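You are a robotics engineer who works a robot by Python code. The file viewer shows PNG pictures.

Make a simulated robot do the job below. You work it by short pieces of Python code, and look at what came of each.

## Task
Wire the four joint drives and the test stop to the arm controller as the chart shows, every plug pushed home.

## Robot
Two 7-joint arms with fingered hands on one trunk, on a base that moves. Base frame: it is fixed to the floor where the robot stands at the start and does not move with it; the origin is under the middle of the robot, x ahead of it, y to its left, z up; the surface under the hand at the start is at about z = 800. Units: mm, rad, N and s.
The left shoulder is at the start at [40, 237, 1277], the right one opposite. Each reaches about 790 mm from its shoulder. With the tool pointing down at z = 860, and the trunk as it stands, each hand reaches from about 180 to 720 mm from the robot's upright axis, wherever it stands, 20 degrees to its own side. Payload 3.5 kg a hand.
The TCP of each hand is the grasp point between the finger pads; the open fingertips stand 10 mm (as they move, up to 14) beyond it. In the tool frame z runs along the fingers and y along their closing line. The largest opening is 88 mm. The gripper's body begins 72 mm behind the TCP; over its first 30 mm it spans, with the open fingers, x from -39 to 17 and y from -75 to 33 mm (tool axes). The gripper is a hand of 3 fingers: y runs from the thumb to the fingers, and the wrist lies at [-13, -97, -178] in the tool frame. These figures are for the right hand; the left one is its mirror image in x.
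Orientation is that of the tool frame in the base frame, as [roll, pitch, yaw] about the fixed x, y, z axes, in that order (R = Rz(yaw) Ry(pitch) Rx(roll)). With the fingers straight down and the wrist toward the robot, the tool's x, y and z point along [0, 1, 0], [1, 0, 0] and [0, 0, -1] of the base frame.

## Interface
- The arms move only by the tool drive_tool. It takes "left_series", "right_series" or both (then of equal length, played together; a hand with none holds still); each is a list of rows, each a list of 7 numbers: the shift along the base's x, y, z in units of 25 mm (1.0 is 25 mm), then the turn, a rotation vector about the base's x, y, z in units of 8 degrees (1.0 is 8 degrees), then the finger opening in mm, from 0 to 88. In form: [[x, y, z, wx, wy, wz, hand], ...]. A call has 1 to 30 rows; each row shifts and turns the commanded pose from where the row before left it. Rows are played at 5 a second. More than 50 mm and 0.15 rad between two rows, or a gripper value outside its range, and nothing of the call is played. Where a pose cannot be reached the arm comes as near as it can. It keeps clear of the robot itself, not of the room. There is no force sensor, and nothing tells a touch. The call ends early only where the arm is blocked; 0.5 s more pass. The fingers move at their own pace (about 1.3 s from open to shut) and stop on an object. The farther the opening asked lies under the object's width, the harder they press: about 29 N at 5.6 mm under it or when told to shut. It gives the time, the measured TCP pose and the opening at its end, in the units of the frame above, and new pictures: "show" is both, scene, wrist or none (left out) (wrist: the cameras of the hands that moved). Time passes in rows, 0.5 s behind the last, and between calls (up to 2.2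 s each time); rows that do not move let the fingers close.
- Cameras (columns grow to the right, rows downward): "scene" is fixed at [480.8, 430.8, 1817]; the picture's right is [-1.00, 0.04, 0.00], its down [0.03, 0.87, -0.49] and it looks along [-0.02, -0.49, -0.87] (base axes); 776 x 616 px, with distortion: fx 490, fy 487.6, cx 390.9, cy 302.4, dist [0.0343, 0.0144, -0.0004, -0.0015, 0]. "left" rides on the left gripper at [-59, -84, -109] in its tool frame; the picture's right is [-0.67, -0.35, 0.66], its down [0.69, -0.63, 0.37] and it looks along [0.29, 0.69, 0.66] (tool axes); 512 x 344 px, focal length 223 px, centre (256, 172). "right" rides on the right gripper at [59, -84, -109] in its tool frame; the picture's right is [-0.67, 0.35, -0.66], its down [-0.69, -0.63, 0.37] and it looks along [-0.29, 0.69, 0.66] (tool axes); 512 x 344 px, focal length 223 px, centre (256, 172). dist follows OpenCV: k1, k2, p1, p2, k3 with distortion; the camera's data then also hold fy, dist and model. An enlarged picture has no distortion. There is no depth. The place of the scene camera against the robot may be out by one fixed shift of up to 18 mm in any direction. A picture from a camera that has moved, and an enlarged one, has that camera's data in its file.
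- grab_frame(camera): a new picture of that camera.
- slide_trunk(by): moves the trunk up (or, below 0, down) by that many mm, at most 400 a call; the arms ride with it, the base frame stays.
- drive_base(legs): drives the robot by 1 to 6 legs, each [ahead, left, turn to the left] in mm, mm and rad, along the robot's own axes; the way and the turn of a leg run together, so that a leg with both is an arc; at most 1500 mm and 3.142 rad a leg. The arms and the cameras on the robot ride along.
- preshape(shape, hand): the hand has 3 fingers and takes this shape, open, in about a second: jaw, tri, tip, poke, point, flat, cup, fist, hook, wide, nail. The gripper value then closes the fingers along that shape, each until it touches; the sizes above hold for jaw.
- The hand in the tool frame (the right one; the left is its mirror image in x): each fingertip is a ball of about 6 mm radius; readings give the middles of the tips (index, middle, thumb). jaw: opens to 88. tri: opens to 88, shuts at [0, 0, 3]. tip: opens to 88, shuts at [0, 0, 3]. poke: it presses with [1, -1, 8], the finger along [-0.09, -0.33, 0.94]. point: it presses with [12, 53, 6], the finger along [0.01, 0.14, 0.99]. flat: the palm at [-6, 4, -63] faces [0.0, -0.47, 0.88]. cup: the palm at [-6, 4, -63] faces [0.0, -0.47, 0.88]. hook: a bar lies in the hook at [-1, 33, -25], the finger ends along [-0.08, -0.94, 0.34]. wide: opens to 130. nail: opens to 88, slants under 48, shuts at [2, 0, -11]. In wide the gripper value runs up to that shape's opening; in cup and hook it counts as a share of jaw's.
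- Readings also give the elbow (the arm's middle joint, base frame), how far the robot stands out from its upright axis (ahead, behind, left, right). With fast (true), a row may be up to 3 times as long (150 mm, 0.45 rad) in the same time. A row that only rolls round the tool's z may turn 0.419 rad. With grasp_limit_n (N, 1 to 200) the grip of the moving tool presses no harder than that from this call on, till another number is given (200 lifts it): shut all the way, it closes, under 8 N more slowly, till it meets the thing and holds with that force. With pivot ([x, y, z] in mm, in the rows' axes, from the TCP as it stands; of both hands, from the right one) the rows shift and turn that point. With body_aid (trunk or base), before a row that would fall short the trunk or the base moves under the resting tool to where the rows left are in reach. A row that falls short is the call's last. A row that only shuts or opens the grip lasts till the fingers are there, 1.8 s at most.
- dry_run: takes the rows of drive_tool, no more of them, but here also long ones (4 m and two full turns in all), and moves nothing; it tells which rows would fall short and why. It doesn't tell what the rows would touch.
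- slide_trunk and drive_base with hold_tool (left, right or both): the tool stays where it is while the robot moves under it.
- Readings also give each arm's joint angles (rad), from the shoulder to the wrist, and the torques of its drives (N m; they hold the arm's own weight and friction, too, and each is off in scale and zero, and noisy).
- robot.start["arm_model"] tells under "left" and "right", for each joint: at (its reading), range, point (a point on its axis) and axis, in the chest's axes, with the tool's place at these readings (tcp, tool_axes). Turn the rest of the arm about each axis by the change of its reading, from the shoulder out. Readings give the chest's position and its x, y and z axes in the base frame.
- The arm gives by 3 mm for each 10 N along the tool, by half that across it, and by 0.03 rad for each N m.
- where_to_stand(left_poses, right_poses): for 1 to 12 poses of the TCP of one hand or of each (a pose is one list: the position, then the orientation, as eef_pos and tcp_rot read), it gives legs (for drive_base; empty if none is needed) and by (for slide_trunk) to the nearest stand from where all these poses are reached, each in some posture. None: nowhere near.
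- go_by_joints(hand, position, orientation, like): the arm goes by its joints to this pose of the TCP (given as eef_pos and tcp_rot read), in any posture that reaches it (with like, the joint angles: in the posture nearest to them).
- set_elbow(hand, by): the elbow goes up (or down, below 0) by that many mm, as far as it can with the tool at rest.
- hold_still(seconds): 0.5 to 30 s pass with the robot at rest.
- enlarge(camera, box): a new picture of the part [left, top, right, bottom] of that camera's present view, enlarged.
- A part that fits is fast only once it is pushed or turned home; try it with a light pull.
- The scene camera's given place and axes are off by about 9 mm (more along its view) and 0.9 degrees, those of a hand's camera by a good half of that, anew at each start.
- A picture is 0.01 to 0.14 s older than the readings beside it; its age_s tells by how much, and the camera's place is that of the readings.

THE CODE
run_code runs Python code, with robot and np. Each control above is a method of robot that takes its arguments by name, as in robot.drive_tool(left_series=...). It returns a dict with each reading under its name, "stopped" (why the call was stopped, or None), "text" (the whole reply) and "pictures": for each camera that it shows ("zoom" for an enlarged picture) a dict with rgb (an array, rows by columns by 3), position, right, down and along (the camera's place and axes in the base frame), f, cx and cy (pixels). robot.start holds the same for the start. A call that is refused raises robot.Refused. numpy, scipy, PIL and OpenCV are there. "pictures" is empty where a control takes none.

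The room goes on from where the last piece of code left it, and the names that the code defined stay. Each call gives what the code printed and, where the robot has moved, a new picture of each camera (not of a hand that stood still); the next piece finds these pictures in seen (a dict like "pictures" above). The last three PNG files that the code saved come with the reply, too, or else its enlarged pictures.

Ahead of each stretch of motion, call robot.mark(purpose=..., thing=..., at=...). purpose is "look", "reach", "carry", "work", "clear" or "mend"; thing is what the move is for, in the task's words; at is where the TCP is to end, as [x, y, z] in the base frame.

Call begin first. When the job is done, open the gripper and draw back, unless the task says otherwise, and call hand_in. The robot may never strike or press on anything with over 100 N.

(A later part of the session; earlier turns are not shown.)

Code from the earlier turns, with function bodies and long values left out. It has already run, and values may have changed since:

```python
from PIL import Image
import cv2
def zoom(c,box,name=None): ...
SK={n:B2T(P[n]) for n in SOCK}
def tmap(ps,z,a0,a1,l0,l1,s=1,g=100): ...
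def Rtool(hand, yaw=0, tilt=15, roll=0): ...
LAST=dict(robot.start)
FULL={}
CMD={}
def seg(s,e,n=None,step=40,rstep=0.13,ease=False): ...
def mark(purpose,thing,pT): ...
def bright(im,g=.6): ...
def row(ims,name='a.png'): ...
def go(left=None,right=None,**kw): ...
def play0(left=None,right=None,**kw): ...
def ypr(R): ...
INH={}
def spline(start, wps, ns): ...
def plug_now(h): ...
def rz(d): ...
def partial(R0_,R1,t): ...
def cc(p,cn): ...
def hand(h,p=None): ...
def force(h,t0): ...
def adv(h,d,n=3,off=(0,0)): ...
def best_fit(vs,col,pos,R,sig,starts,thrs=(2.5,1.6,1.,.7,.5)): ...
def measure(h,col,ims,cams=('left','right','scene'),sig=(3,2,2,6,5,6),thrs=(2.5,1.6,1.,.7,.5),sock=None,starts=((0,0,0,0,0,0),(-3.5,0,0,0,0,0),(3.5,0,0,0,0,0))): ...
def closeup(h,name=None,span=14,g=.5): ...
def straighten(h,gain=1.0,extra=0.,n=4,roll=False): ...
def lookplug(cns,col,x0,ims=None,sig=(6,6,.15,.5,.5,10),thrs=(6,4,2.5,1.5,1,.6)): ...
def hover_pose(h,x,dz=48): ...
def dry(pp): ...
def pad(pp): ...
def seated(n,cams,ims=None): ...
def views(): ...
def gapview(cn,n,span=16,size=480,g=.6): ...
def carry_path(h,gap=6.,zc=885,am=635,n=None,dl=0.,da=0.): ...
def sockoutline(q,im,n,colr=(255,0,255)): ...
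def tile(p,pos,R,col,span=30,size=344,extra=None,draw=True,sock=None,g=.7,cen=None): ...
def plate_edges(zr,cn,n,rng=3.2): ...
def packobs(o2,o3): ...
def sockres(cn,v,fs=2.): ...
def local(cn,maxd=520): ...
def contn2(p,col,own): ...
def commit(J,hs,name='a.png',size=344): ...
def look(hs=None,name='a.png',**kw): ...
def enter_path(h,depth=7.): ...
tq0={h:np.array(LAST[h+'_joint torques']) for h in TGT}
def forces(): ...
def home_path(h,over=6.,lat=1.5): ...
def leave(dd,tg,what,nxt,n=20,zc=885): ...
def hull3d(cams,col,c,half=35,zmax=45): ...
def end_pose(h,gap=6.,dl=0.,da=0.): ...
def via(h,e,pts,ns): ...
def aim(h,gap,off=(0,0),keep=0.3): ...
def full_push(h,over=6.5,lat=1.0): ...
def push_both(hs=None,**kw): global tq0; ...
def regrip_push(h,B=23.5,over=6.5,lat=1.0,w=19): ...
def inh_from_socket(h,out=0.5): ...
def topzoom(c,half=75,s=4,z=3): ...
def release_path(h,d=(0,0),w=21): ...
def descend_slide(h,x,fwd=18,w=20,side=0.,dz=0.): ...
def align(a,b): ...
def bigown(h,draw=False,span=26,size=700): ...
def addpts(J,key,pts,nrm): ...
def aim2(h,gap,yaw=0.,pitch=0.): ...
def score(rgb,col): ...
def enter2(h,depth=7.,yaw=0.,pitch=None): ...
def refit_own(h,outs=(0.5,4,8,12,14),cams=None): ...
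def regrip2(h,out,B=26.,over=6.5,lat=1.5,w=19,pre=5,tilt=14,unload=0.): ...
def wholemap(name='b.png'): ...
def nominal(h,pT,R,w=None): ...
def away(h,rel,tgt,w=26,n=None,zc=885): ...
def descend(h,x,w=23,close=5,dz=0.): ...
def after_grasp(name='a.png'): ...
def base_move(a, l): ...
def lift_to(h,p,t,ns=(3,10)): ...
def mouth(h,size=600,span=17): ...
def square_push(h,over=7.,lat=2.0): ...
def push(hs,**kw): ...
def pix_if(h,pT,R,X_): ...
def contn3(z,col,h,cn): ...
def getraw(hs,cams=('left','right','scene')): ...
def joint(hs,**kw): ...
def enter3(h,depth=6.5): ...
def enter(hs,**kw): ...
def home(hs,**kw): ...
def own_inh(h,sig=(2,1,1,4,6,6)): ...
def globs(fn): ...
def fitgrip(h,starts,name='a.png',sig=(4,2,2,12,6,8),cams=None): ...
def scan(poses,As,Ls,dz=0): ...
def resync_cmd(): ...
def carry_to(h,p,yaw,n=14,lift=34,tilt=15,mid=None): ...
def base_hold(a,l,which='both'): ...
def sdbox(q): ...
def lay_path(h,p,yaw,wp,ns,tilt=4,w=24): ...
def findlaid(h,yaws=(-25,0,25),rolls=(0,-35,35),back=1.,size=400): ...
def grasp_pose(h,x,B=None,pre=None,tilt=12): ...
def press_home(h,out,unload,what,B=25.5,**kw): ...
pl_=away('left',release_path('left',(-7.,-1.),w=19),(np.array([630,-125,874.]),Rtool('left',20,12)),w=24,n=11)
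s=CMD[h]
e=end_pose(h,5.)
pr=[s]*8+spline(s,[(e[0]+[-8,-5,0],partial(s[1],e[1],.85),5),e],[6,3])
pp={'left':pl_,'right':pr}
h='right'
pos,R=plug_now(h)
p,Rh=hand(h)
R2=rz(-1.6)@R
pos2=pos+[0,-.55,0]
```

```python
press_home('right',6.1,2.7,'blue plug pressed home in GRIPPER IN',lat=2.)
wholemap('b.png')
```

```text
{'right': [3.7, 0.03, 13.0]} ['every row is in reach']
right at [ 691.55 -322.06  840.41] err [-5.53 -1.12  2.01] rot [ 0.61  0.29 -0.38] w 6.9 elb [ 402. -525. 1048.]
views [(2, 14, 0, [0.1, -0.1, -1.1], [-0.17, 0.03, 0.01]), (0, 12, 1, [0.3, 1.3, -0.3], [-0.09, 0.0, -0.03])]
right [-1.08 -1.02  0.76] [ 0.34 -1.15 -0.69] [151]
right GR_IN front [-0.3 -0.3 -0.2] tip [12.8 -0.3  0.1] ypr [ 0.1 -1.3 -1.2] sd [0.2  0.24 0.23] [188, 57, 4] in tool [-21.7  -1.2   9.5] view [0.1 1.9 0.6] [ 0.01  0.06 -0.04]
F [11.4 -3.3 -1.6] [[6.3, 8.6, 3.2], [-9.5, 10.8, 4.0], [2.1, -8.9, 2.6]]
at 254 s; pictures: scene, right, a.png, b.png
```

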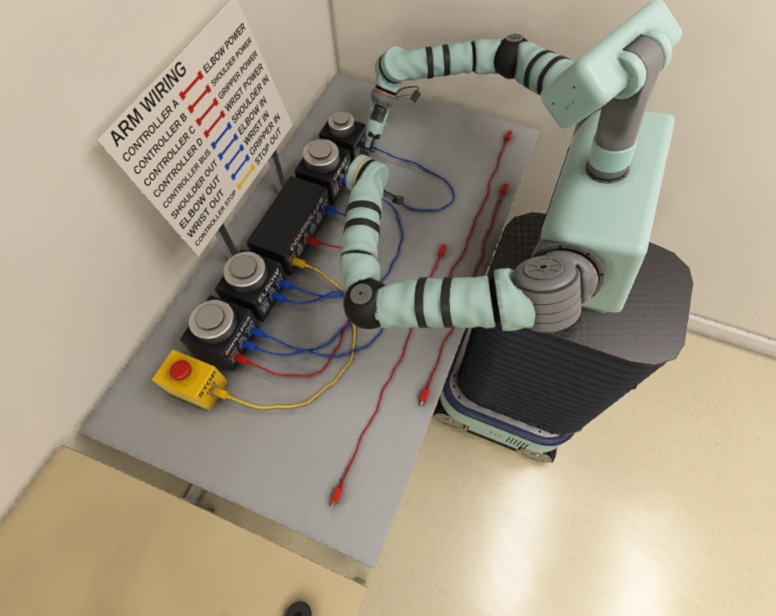

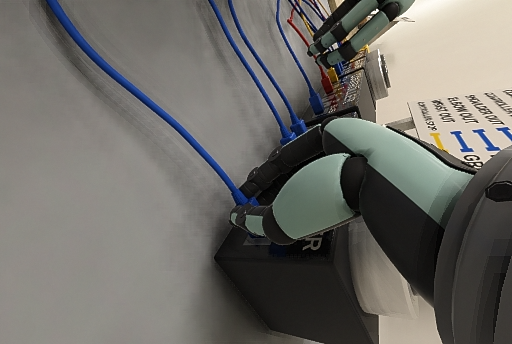

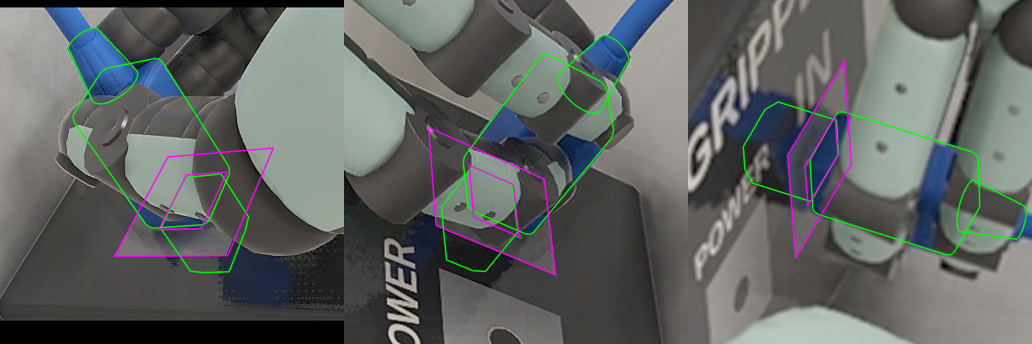

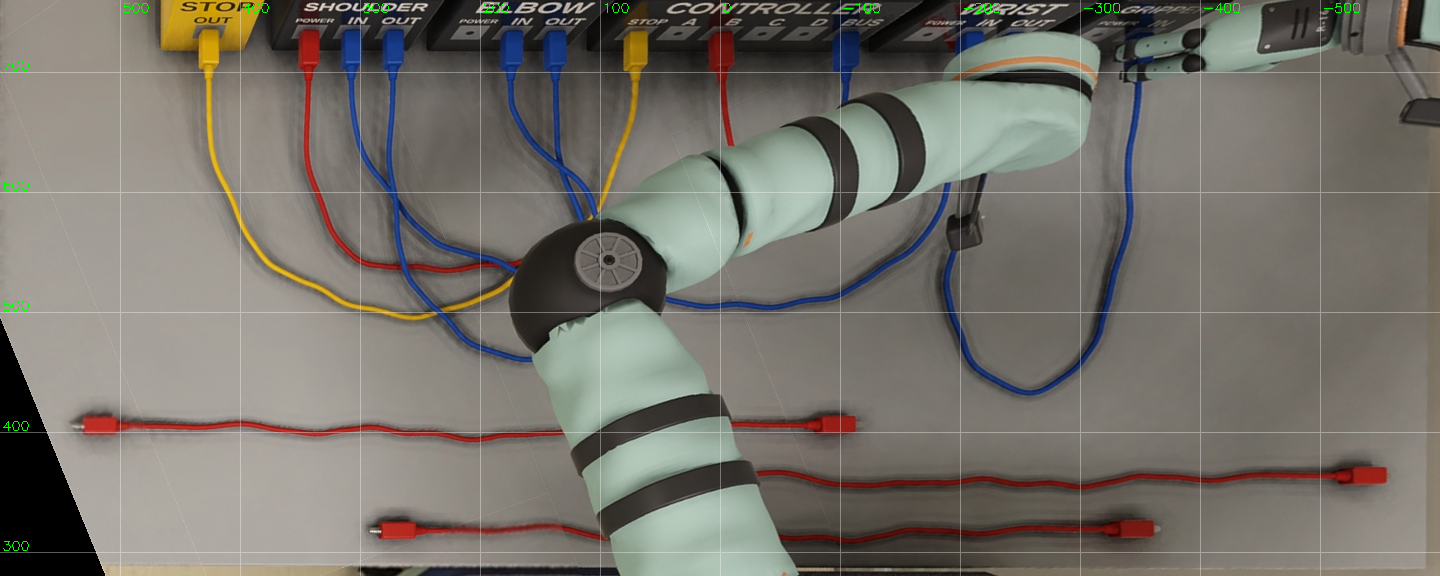

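```python
ims=[];RED={}
RED['R2']={'left':lookplug(['scene'],'red',[404,529,90],ims),'right':lookplug(['scene'],'red',[406,-108,-90],ims)}
RED['R3']={'left':np.array([365,94,90.]),'right':lookplug(['scene'],'red',[366,-548,-90],ims)}
RED['R4']={'left':lookplug(['scene'],'red',[318,283,90],ims),'right':lookplug(['scene'],'red',[322,-356,-90],ims)}
row(ims)
for k,As,Ls in(('R2',(-20,-60),(120,160,200)),('R3',(-60,-110),(0,50,100)),('R4',(-110,-150),(-20,20))):
    print(k);scan({h:(h,)+grasp_pose(h,RED[k][h]) for h in('left','right')},As,Ls)
print('sockets')
scan({'EL_P':('left',SK['EL_P']+[-20,0,3],Rtool('left',-5,14)),'A':('right',SK['A']+[-20,0,3],Rtool('right',5,14))},(88,),(100,140))
scan({'C':('left',SK['C']+[-20,0,3],Rtool('left',-5,14)),'GR_P':('right',SK['GR_P']+[-20,0,3],Rtool('right',5,14))},(88,),(-60,-100))
scan({'D':('left',SK['D']+[-20,0,3],Rtool('left',-5,14)),'WR_P':('right',SK['WR_P']+[-20,0,3],Rtool('right',5,14))},(88,),(-20,-60))
p=cc(FULL['scene'],'scene');Image.fromarray(tmap([p],0,-900,500,-900,900,s=.6,g=100)).save('b.png')
Image.fromarray(bright(zoom('right',[260,0,512,170])['rgb'],.8)).save('c.png')
```

```text
['scene'] red [404.84 530.84  90.08] z 6.7 n [254]
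['scene'] red [ 405.92 -107.72  -90.  ] z 6.7 n [172]
['scene'] red [ 363.63 -546.56  -89.82] z 6.7 n [140]
['scene'] red [317.95 283.96  90.1 ] z 6.7 n [212]
['scene'] red [ 319.58 -354.14  -89.6 ] z 6.7 n [153]
R2
-20 120 left e0.0 elb[103, 664, 1084] q4 2.24 m0.28 | right e0.0 elb[205, -330, 961] q4 2.33 m0.18
-20 160 left e0.0 elb[120, 696, 1050] q4 2.29 m0.22 | right e0.0 elb[177, -319, 983] q4 2.34 m0.17
-20 200 left e0.0 elb[144, 721, 1019] q4 2.33 m0.18 | right e0.0 elb[150, -302, 1010] q4 2.33 m0.18
-60 120 left e0.0 elb[89, 656, 1066] q4 2.11 m0.41 | right e0.0 elb[188, -325, 978] q4 2.20 m0.32
-60 160 left e0.0 elb[108, 686, 1042] q4 2.16 m0.35 | right e0.0 elb[163, -311, 994] q4 2.21 m0.31
-60 200 left e0.0 elb[131, 711, 1020] q4 2.20 m0.32 | right e0.0 elb[137, -293, 1014] q4 2.20 m0.32
R3
-60 0 left e0.0 elb[307, 328, 1050] q4 2.13 m0.39 | right e0.0 elb[48, -526, 1172] q4 1.88 m0.63
-60 50 left e0.0 elb[325, 316, 1081] q4 2.00 m0.44 | right e0.0 elb[48, -476, 1172] q4 1.72 m0.71
-60 100 left e0.0 elb[326, 311, 1094] q4 1.84 m0.44 | right e0.0 elb[40, -431, 1149] q4 1.50 m0.79
-110 0 left e0.0 elb[236, 336, 998] q4 1.96 m0.55 | right e0.0 elb[17, -530, 1127] q4 1.73 m0.78
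-110 50 left e0.0 elb[258, 336, 1019] q4 1.84 m0.67 | right e0.0 elb[16, -480, 1126] q4 1.56 m0.88
-110 100 left e0.0 elb[264, 335, 1029] q4 1.69 m0.71 | right e0.0 elb[5, -431, 1081] q4 1.34 m1.04
R4
-110 -20 left e0.0 elb[75, 487, 1001] q4 2.34 m0.18 | right e0.0 elb[45, -533, 1030] q4 2.30 m0.21
-110 20 left e0.0 elb[103, 502, 978] q4 2.34 m0.18 | right e0.0 elb[24, -505, 1061] q4 2.25 m0.26
-150 -20 left e0.0 elb[60, 477, 1007] q4 2.20 m0.32 | right e0.0 elb[33, -524, 1029] q4 2.17 m0.35
-150 20 left e0.0 elb[86, 494, 990] q4 2.20 m0.31 | right e0.0 elb[12, -497, 1052] q4 2.12 m0.39
sockets
88 100 EL_P e0.0 elb[420, 443, 975] q4 1.20 m0.98 | A e0.0 elb[433, -195, 978] q4 1.17 m0.88
88 140 EL_P e0.0 elb[429, 460, 976] q4 1.18 m0.91 | A e0.0 elb[424, -180, 975] q4 1.20 m0.95
88 -60 C e0.0 elb[436, 237, 979] q4 1.15 m0.85 | GR_P e0.0 elb[395, -438, 976] q4 1.15 m0.86
88 -100 C e0.0 elb[428, 223, 976] q4 1.19 m0.92 | GR_P e0.0 elb[402, -466, 974] q4 1.19 m0.91
88 -20 D e0.0 elb[447, 221, 989] q4 1.00 m0.68 | WR_P e0.0 elb[414, -362, 974] q4 1.21 m0.98
88 -60 D e0.0 elb[442, 213, 983] q4 1.09 m0.77 | WR_P e0.0 elb[423, -381, 975] q4 1.20 m0.95
at 254 s; pictures: a.png, b.png, c.png
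```

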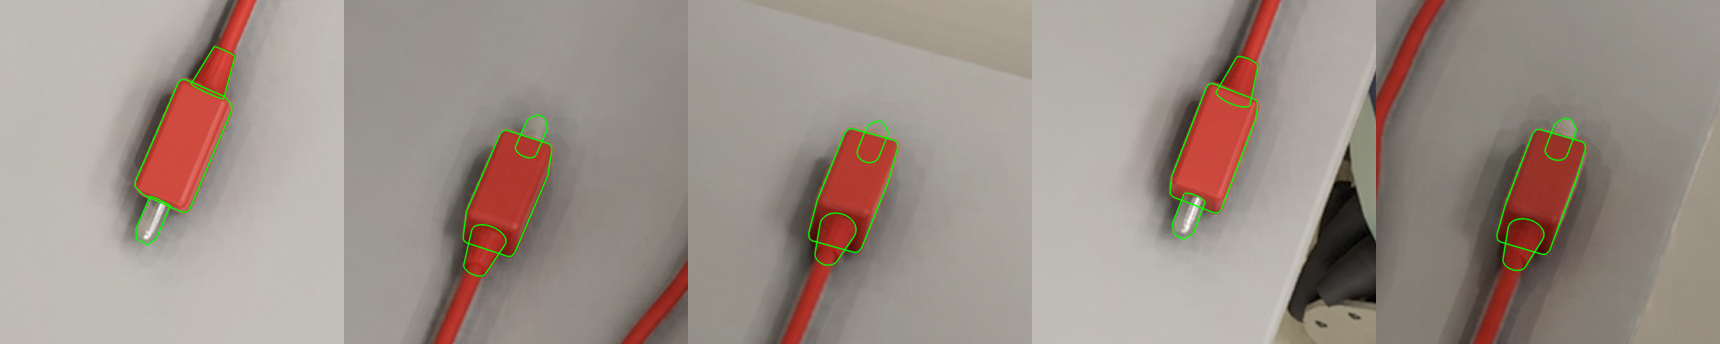

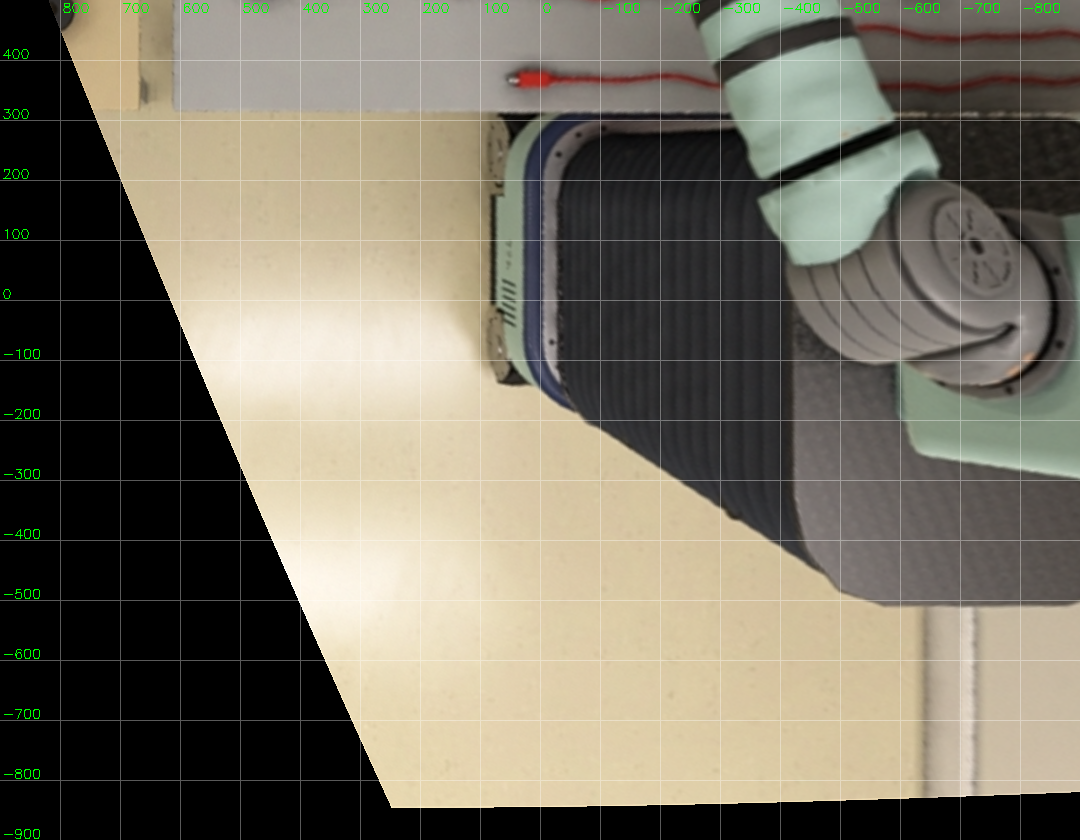

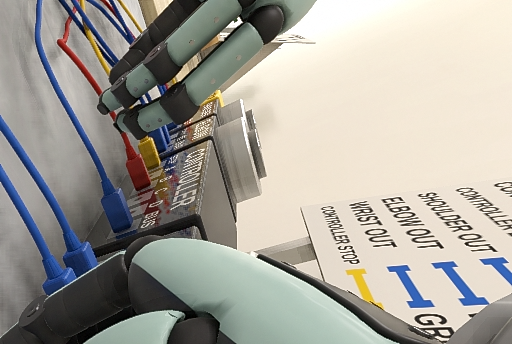

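```python
X={h:RED['R2'][h].copy() for h in('left','right')}
rel=release_path('right',(-5.8,1.5),w=19);s=rel[-1];pr=rel+[(s[0]+[-8,0,14],s[1],21),(s[0]+[-16,0,22],s[1],23)]
ok=dry({'right':pr})
if ok:
    mark('clear','blue plug in GRIPPER IN',pr[-1][0]);r=go(None,pr);ok=not r['stopped']
if ok:
    views();ims=[];seated('GR_IN',['scene','left','right'],ims);row(ims,'b.png')
    mark('reach','red lead for ELBOW POWER and A',hover_pose('left',X['left'])[0]);r=base_move(-40,130);resync_cmd();COL='red'
    def swing(h,tgt,w,n,zc=880):
        s=CMD[h];e=nominal(h,*tgt,w);out=[]
        for u in np.arange(1,n+1)/n:
            t=.5*u+.5*u*u*(3-2*u);p=s[0]+(e[0]-s[0])*t;p[2]+=max(0,zc-(s[0][2]+e[0][2])/2)*np.sin(np.pi*t);out.append((p,partial(s[1],e[1],t),s[2]+(w-s[2])*min(1,2*t) if abs(w-s[2])>3 else w))
        return out
    pp={h:swing(h,hover_pose(h,X[h],48),24,16) for h in X}
    if not r['stopped'] and dry(pp):
        go(pp['left'],pp['right']);views();ims=[]
        for h in X: X[h]=lookplug([h],'red',X[h],ims)
        for n in('WR_OUT','GR_IN'): seated(n,['scene'],ims)
        row(ims)
```

```text
{'right': [16.1, 0.0, 8.0]} ['every row is in reach']
right at [ 666.46 -322.68  882.94] err [-1.82 -3.24  2.55] rot [ 0.57 -0.01 -0.68] w 22.0 elb [ 387. -549. 1075.]
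views [(2, 15, 1, [0.5, -1.3, 0.3], [-0.01, 0.03, -0.11]), (1, 14, 0, [1.2, 0.8, -0.2], [-0.18, 0.05, -0.03])]
GR_IN front-sock [-0.19 -0.21 -0.13] ypr [-0.1 -1.1 -2.8] sd 0.06 [161, 268, 283]
stand [-39.7  136.89  -0.36] None [array([ 4.4, -4.7,  1.6]), array([ 0.2, -9.5,  3.1])]
{'left': [32.2, 0.095, 16.0], 'right': [10.4, 0.129, 16.0]} ['every row is in reach']
left at [403.29 514.42 858.34] err [ 0.42  4.28 -0.39] rot [0.12 0.29 0.24] w 23.4 elb [ 108.  667. 1150.]
right at [404.89 -88.13 857.35] err [-2.02 -2.71 -1.98] rot [-0.02 -0.68 -0.95] w 22.8 elb [ 228. -336. 1079.]
views [(0, 3, 0, [-0.2, 0.3, 0.2], [-0.07, -0.03, -0.03]), (3, 18, 0, [0.6, 0.0, 0.0], [-0.0, 0.14, 0.01])]
['left'] red [404.78 529.84  90.07] z 6.8 n [344]
['right'] red [ 404.92 -107.52  -89.92] z 6.7 n [344]
WR_OUT front-sock [-0.52  0.1  -0.09] ypr [-1.1 -0.4  0.5] sd 0.24 [166]
GR_IN front-sock [-0.31 -0.02 -0.  ] ypr [-0.9 -0.2 -1.3] sd 0.23 [159]
at 264 s; pictures: scene, right, left, b.png, a.png
```

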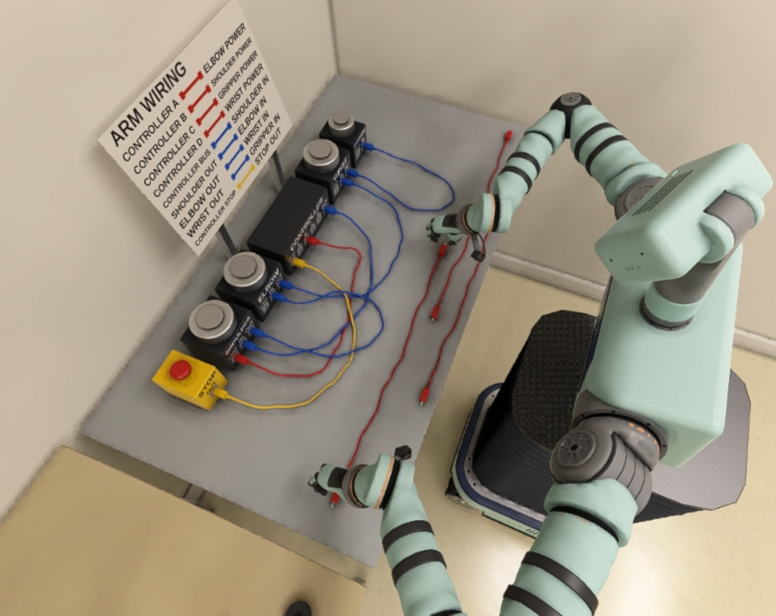

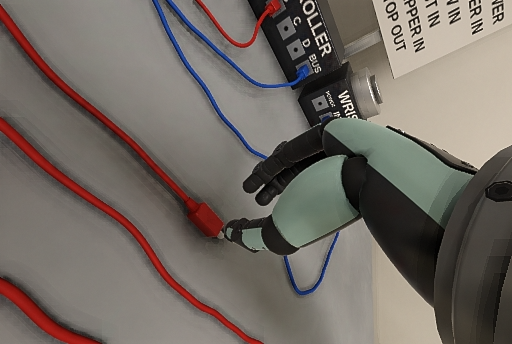

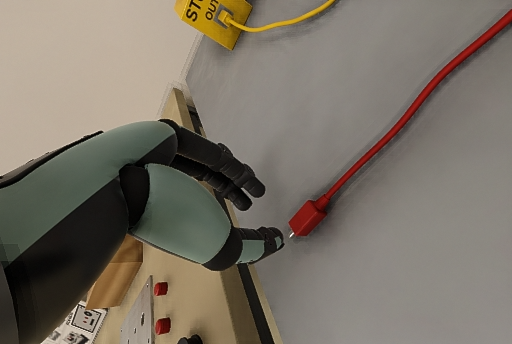

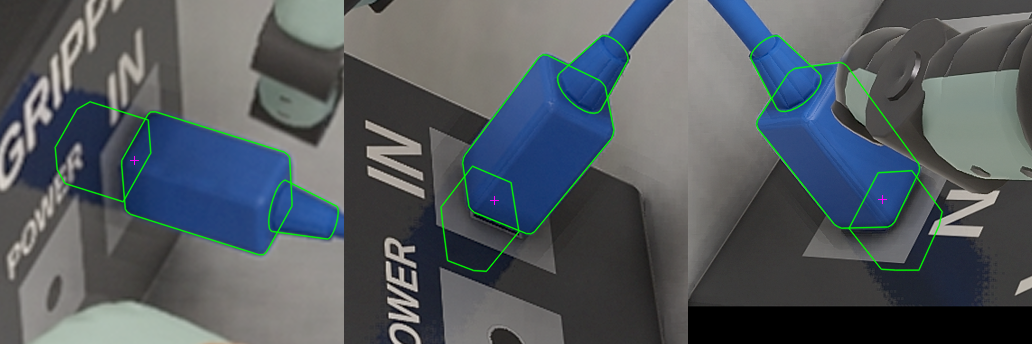

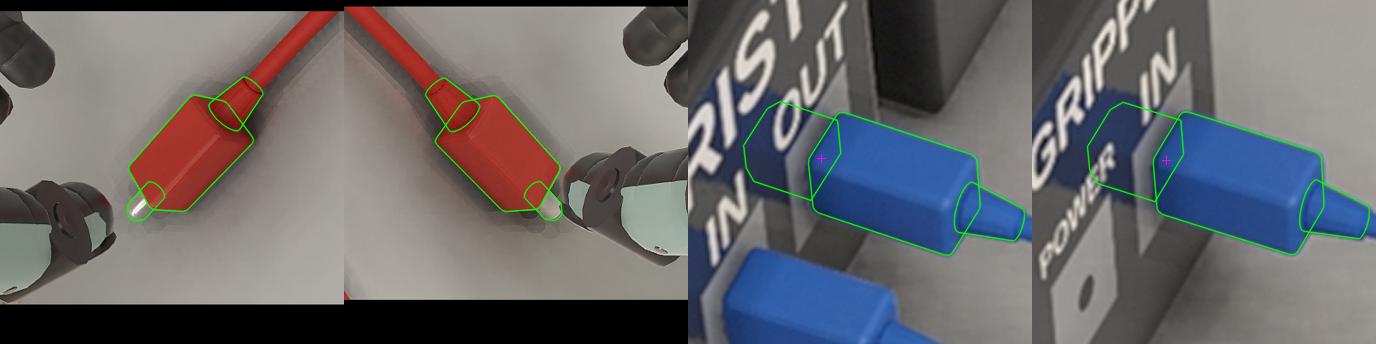

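```python
BACK=19.3;GH=10.2;pp={h:descend(h,X[h],w=24) for h in X}
if dry(pp):
    mark('reach','plugs of the red lead',pp['left'][-1][0]);go(pp['left'],pp['right']);after_grasp()
```

```text
{'left': [13.5, 0.003, 10.0], 'right': [13.2, 0.005, 10.0]} ['every row is in reach']
left at [407.07 508.25 811.63] err [ 2.57  2.52 -0.26] rot [-0.13  0.3   0.37] w 8.7 elb [ 117.  664. 1113.]
right at [405.36 -88.4  811.64] err [-1.22 -3.4  -1.13] rot [-0.11 -0.21 -0.78] w 9.0 elb [ 228. -336. 1051.]
views [(0, 1, 0, [-0.3, 0.4, 0.2], [-0.1, -0.04, -0.05]), (3, 15, 0, [0.1, 0.3, -0.7], [-0.01, 0.06, 0.07])]
left tcp-target [ 2.1 -1.5  0.1] [[-2.5, 10.7, 3.6], [9.9, 11.1, 2.3], [-0.5, -10.4, 2.1]] tip heights [ 6.3 10.1  8.2]
  plug [406.  530.1 808.2] ypr [92.2  0.1  0.7] [203] in tool [20.  -0.8  7.7] yaw change 2.1
right tcp-target [-0.2 -0.3  0.7] [[4.8, 10.5, 2.9], [-9.1, 9.4, 3.1], [-0.2, -10.9, 2.2]] tip heights [6.9 9.6 8.8]
  plug [ 404.1 -108.5  808.2] ypr [-90.2   0.3  -1.3] [198] in tool [-18.7  -0.7   8.1] yaw change -0.3
at 267 s; pictures: scene, right, left, a.png
```

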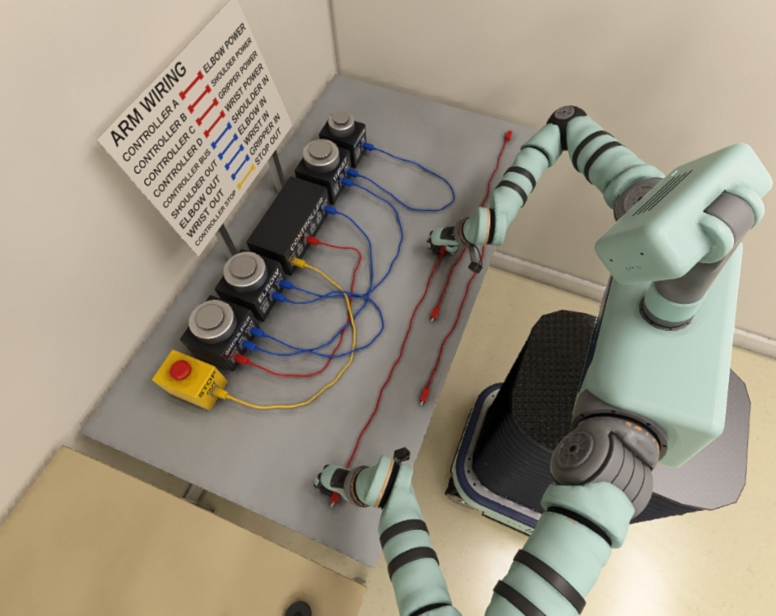

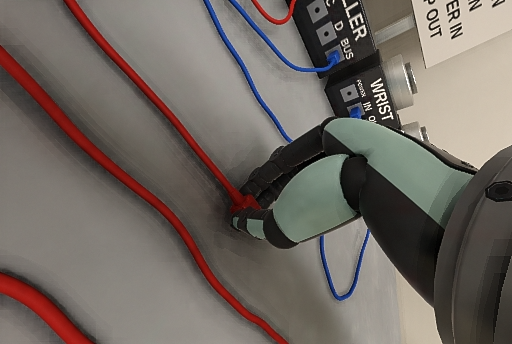

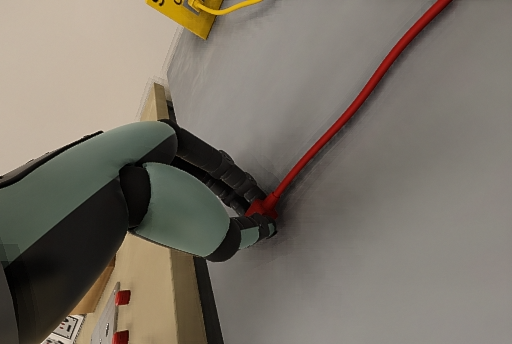

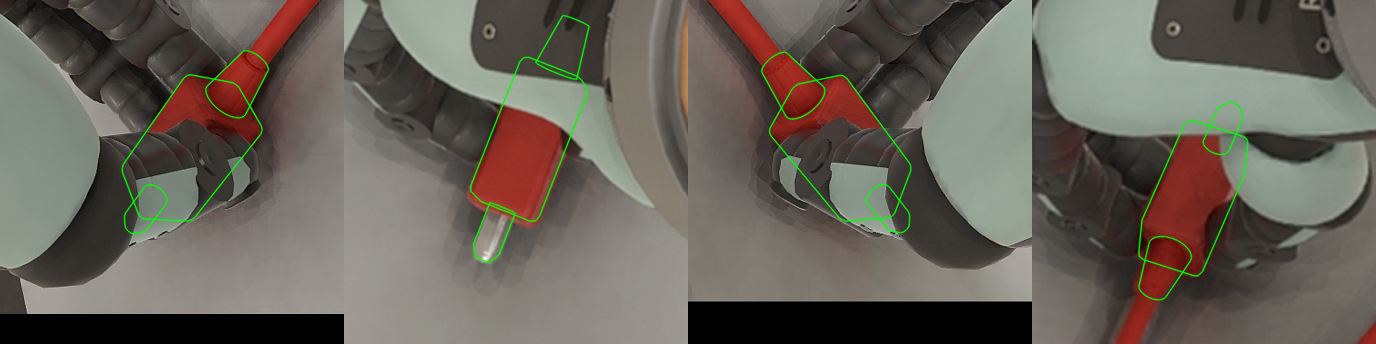

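```python
TGT={'left':'EL_P','right':'A'}
pp={'left':carry_to('left',[495,472,905],58,n=8,lift=40,tilt=12),'right':carry_to('right',[495,-72,905],-58,n=8,lift=40,tilt=12)}
if dry(pp):
    mark('carry','red lead to A and ELBOW POWER',SK['A']-[35,0,-3]);r=go(pp['left'],pp['right'])
    if not r['stopped']:
        r=base_move(88,137);views();resync_cmd();row([own_inh(h,sig=(2,1,1,4,6,6)) for h in TGT]);wholemap('b.png')
        for h in TGT: print(h,hand(h)[0],ypr(plug_now(h)[1]),LAST[h+'_fingertips'])
```

```text
{'left': [19.2, 0.11, 12.0], 'right': [18.2, 0.108, 12.0]} ['every row is in reach']
left at [496.52 471.32 905.15] err [3.52 1.02 0.75] rot [-0.03 -0.09  0.14] w 8.6 elb [ 155.  655. 1131.]
right at [493.58 -71.05 904.69] err [-2.42 -2.35 -0.31] rot [ 0.07 -0.65 -0.81] w 7.0 elb [ 230. -338. 1100.]
stand [ 86.19 135.13  -0.19] None [array([ 5.3,  3.8, -1. ]), array([-0.4,  0.4, -1.3])]
views [(0, 11, 0, [-1.1, 0.2, -0.4], [0.01, -0.13, -0.04]), (3, 27, 0, [1.1, 0.1, -0.1], [-0.14, 0.16, 0.02])]
left in tool [20.3 -3.4  7.6] turned [ 1.5 -0.9  6.8] [242]
right in tool [-23.9  -0.4   8.1] turned [-4.  -0.4 -1.1] [193]
left [623.51 474.49 904.7 ] [66.73 -2.08  0.13] [[-2.6, 10.3, 3.1], [9.3, 7.5, 2.1], [-0.5, -11.0, 1.9]]
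right [622.68 -69.28 904.88] [-59.29  -3.7   -2.17] [[5.0, 8.7, 3.0], [-9.5, 9.6, 4.3], [-3.2, -11.3, 2.5]]
at 272 s; pictures: scene, right, left, a.png, b.png
```

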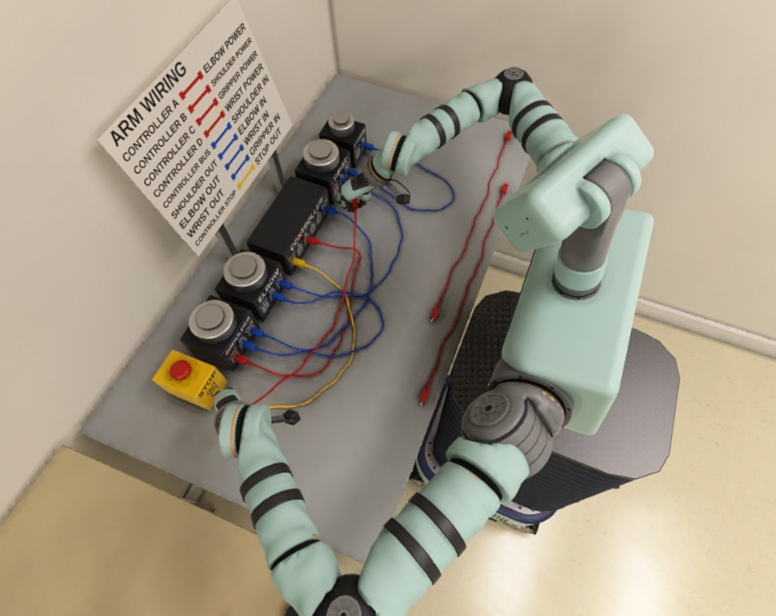

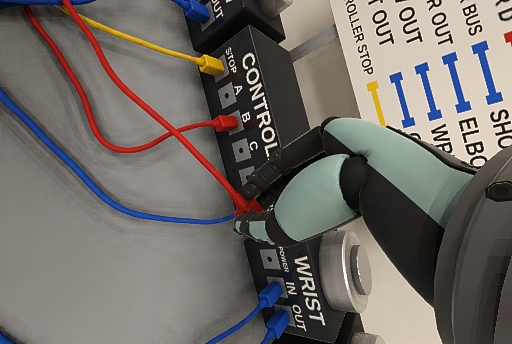

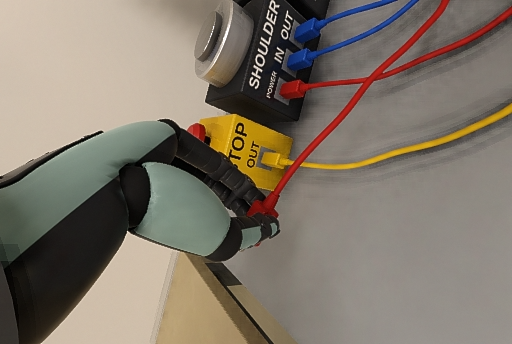

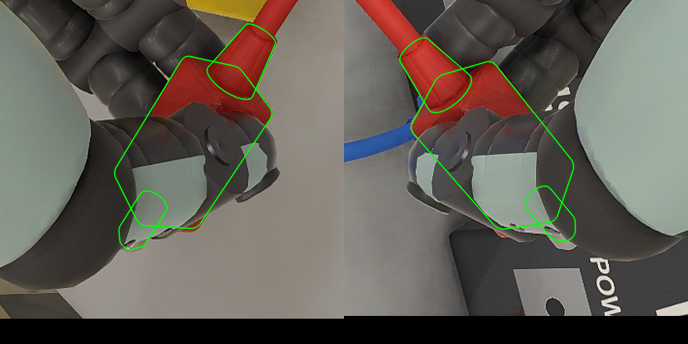

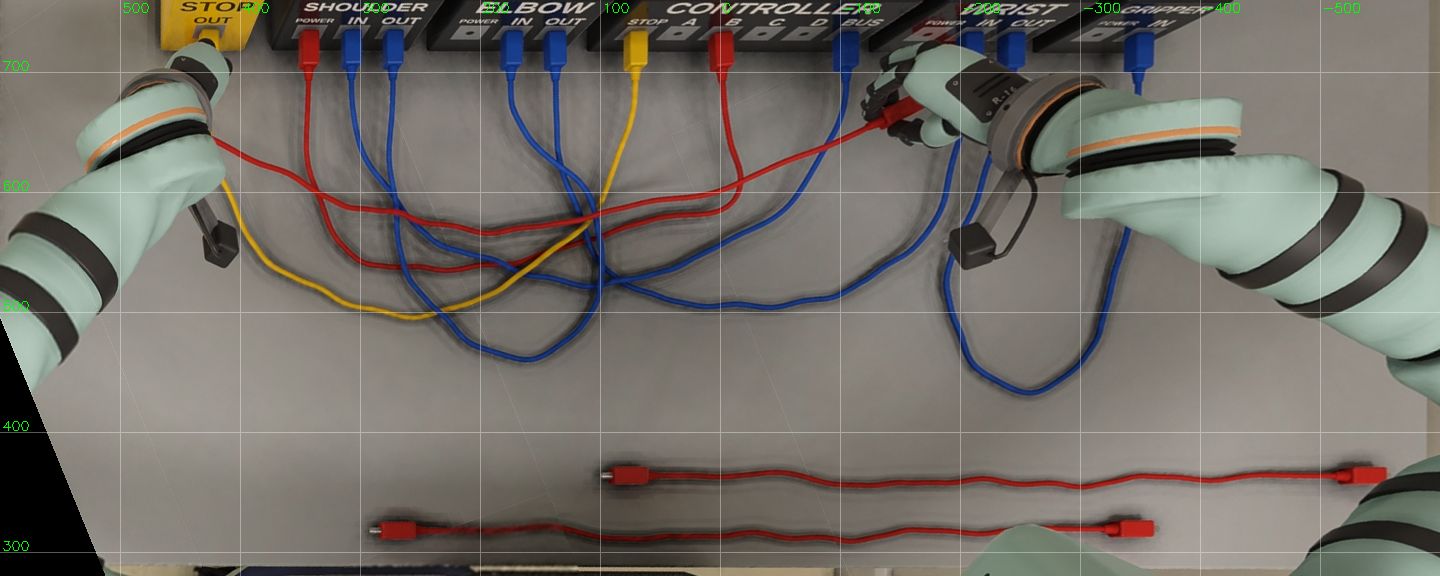

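```python
h='right';s=CMD[h];e=end_pose(h,7.5);print(e[0],ypr(e[1]@Rtool(h,0,0).T))
pr=spline(s,[(np.array([646,20,878.]),partial(s[1],e[1],.7),5),(e[0]+[-7,-1,14],partial(s[1],e[1],.97),5),e],[6,4,3])
h='left';s=CMD[h];e2=nominal(h,[640,268,876],Rtool(h,20,12),5)
pl_=spline(s,[((s[0]+e2[0])/2+[0,0,4],partial(s[1],e2[1],.5),5),e2],[6,7])
print([pix_if('left',np.array([640,268,876.]),Rtool('left',20,12),SK['A']+d) for d in([0,0,0],[-35,0,0])])
pp={'left':pl_,'right':pr}
if dry(pp):
    mark('carry','red plug to A',e[0]);go(pl_,pr);views();_=own_inh('right',sig=(3,1.5,1.5,5,8,8));J=joint(['right'],sig=(2,1.2,1.2,6,6,6));commit(J,['right']);row(mouth('right')+[cv2.resize(own_inh('left'),(600,600))],'b.png');print([LAST[h+'_fingertips'] for h in TGT])
```

```text
[676.83  54.79 840.49] [ 2.03 -8.29  2.06]
[(array([225.,  98.]), 351), (array([238.,  80.]), 334)]
{'left': [18.3, 0.058, 13.0], 'right': [17.9, 0.147, 13.0]} ['every row is in reach']
left at [640.05 270.01 876.83] err [2.05 3.71 1.43] rot [-0.1  -0.15  0.45] w 6.3 elb [ 394.  571. 1060.]
right at [675.27  51.5  840.22] err [-1.56 -3.29 -0.26] rot [ 0.36 -0.28 -1.22] w 4.7 elb [ 432. -229. 1030.]
views [(2, 17, 0, [0.0, -0.5, -0.5], [-0.08, 0.05, 0.02]), (0, 11, 0, [1.9, 0.7, 0.3], [-0.11, 0.05, -0.11])]
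right in tool [-22.4  -5.6   6.5] turned [-0.  -3.7 -9.6] [239]
right A front [-16.9  -4.5   1.1] tip [-7.  -6.2  1.8] ypr [-10.1  -3.9  -1.7] sd [0.23 0.23 0.28] [252, 42, 15] in tool [-22.7  -5.2   7. ] view [1.8 1.3 0.9] [-0.03  0.08 -0.13]
left in tool [23.9 -4.5  7. ] turned [ 2.2 -1.  -0.3] [217]
[[[-4.8, 7.8, 2.8], [10.2, 10.2, 3.9], [1.6, -11.4, 2.9]], [[6.5, 7.7, 3.5], [-9.4, 9.4, 4.8], [-0.9, -13.3, 2.3]]]
at 275 s; pictures: scene, right, left, a.png, b.png
```

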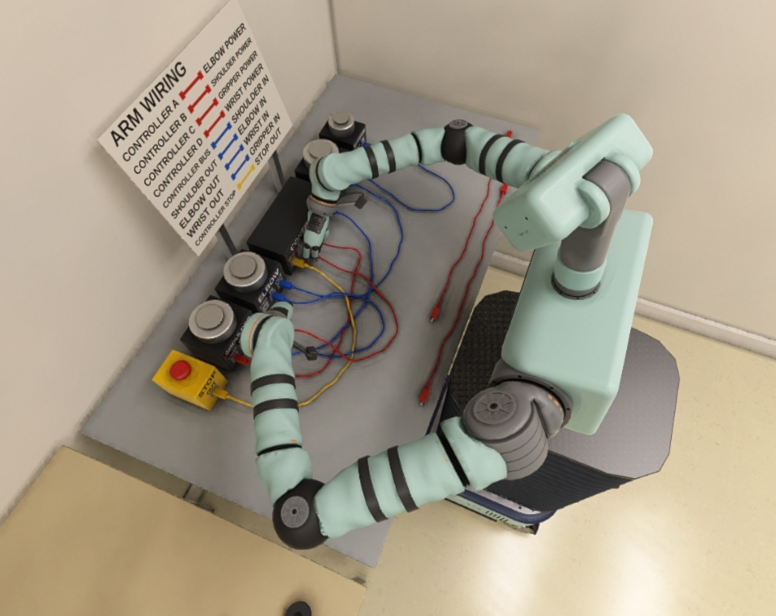

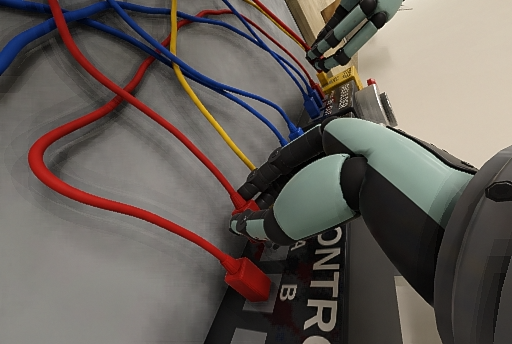

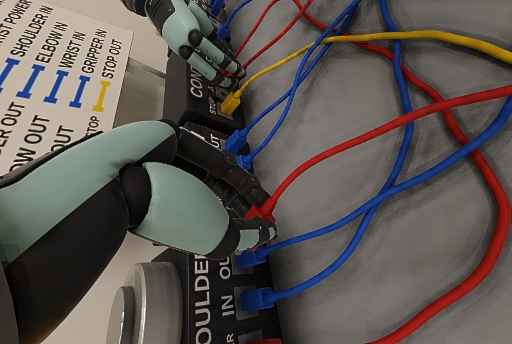

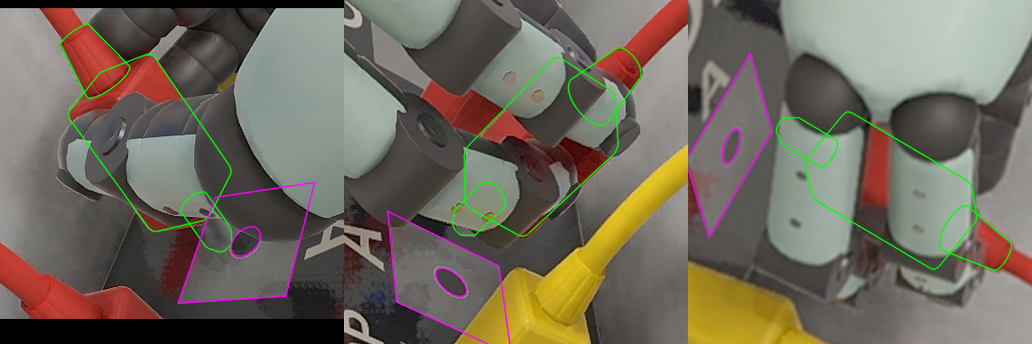

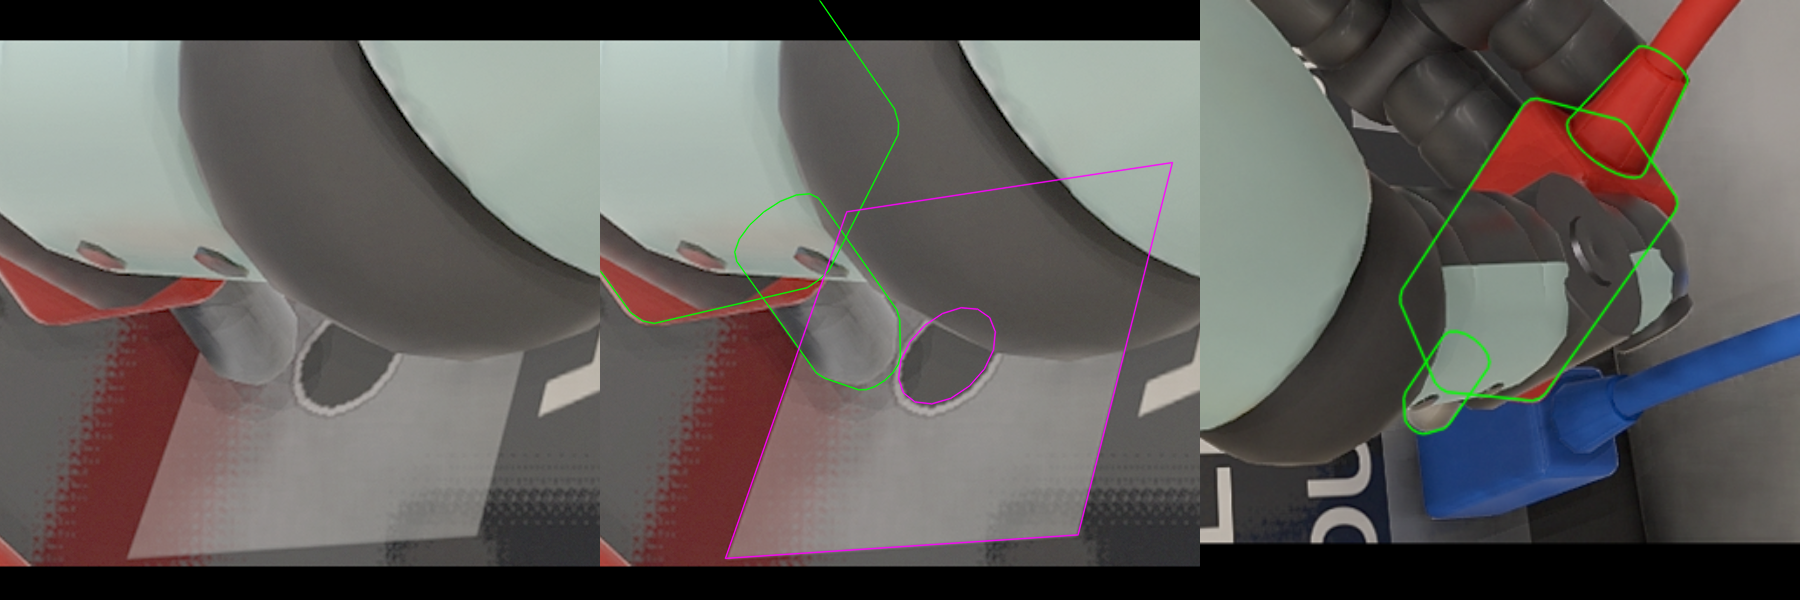

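```python
h='left';s=CMD[h];e=aim2(h,5.,3.,-2.);print(e[0],ypr(e[1]@Rtool(h,0,0).T))
pl_=spline(s,[(e[0]+[-14,3,16],partial(s[1],e[1],.8),5),e],[4,3])
h='right';e2=aim2(h,3.,-3.,-2.5);pr=seg(CMD[h],e2,n=7)
pp={'left':pl_,'right':pr}
if dry(pp):
    mark('carry','red plugs to ELBOW POWER and A',e[0]);go(pl_,pr);views()
    for h in TGT: _=own_inh(h,sig=(2,1,1,4,6,6))
    J=joint(list(TGT),sig=(1.5,1,1,5,5,5));commit(J,list(TGT));Image.fromarray(np.vstack([np.hstack(mouth(h)) for h in TGT])).save('b.png');print([LAST[h+'_fingertips'] for h in TGT])
```

```text
[677.28 213.47 836.75] [-5.76 -9.96 -0.1 ]
{'left': [20.3, 0.117, 7.0], 'right': [0.6, 0.018, 7.0]} ['every row is in reach']
left at [678.48 216.52 837.51] err [1.2  3.06 0.77] rot [0.11 0.09 0.29] w 6.0 elb [ 440.  488. 1025.]
right at [679.11  54.97 839.9 ] err [-1.32 -1.89  0.35] rot [ 0.59 -0.39 -0.93] w 4.8 elb [ 442. -210. 1031.]
views [(0, 2, 0, [-0.9, 0.3, -0.2], [-0.03, -0.07, 0.03]), (1, 6, 0, [0.4, 1.2, -0.3], [-0.11, -0.01, -0.02])]
left in tool [23.1 -5.9  6.3] turned [ 0.2 -1.2  2.8] [235]
right in tool [-22.3  -5.7   6.2] turned [ 1.8 -0.   0.4] [233]
left EL_P front [-14.9   0.1   0.4] tip [-5.1  1.6  1.6] ypr [ 8.6 -6.7  0.5] sd [0.39 0.55 0.72] [246, 4, 31] in tool [23.5 -6.   6.1] view [-0.7  0.5 -0.3] [ 0.08 -0.15  0.04]
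right A front [-13.6   0.5  -0.1] tip [-3.7 -0.3  0.6] ypr [-4.1 -4.1  1.5] sd [0.28 0.47 0.55] [259, 37, 10] in tool [-22.6  -5.7   6.3] view [0.3 1.6 0.2] [-0.03  0.05  0.01]
[[[-5.4, 8.9, 4.2], [9.8, 10.1, 4.2], [0.8, -11.2, 2.5]], [[6.5, 7.7, 3.5], [-9.4, 9.4, 4.8], [-0.9, -13.3, 2.3]]]
at 278 s; pictures: scene, right, left, a.png, b.png
```

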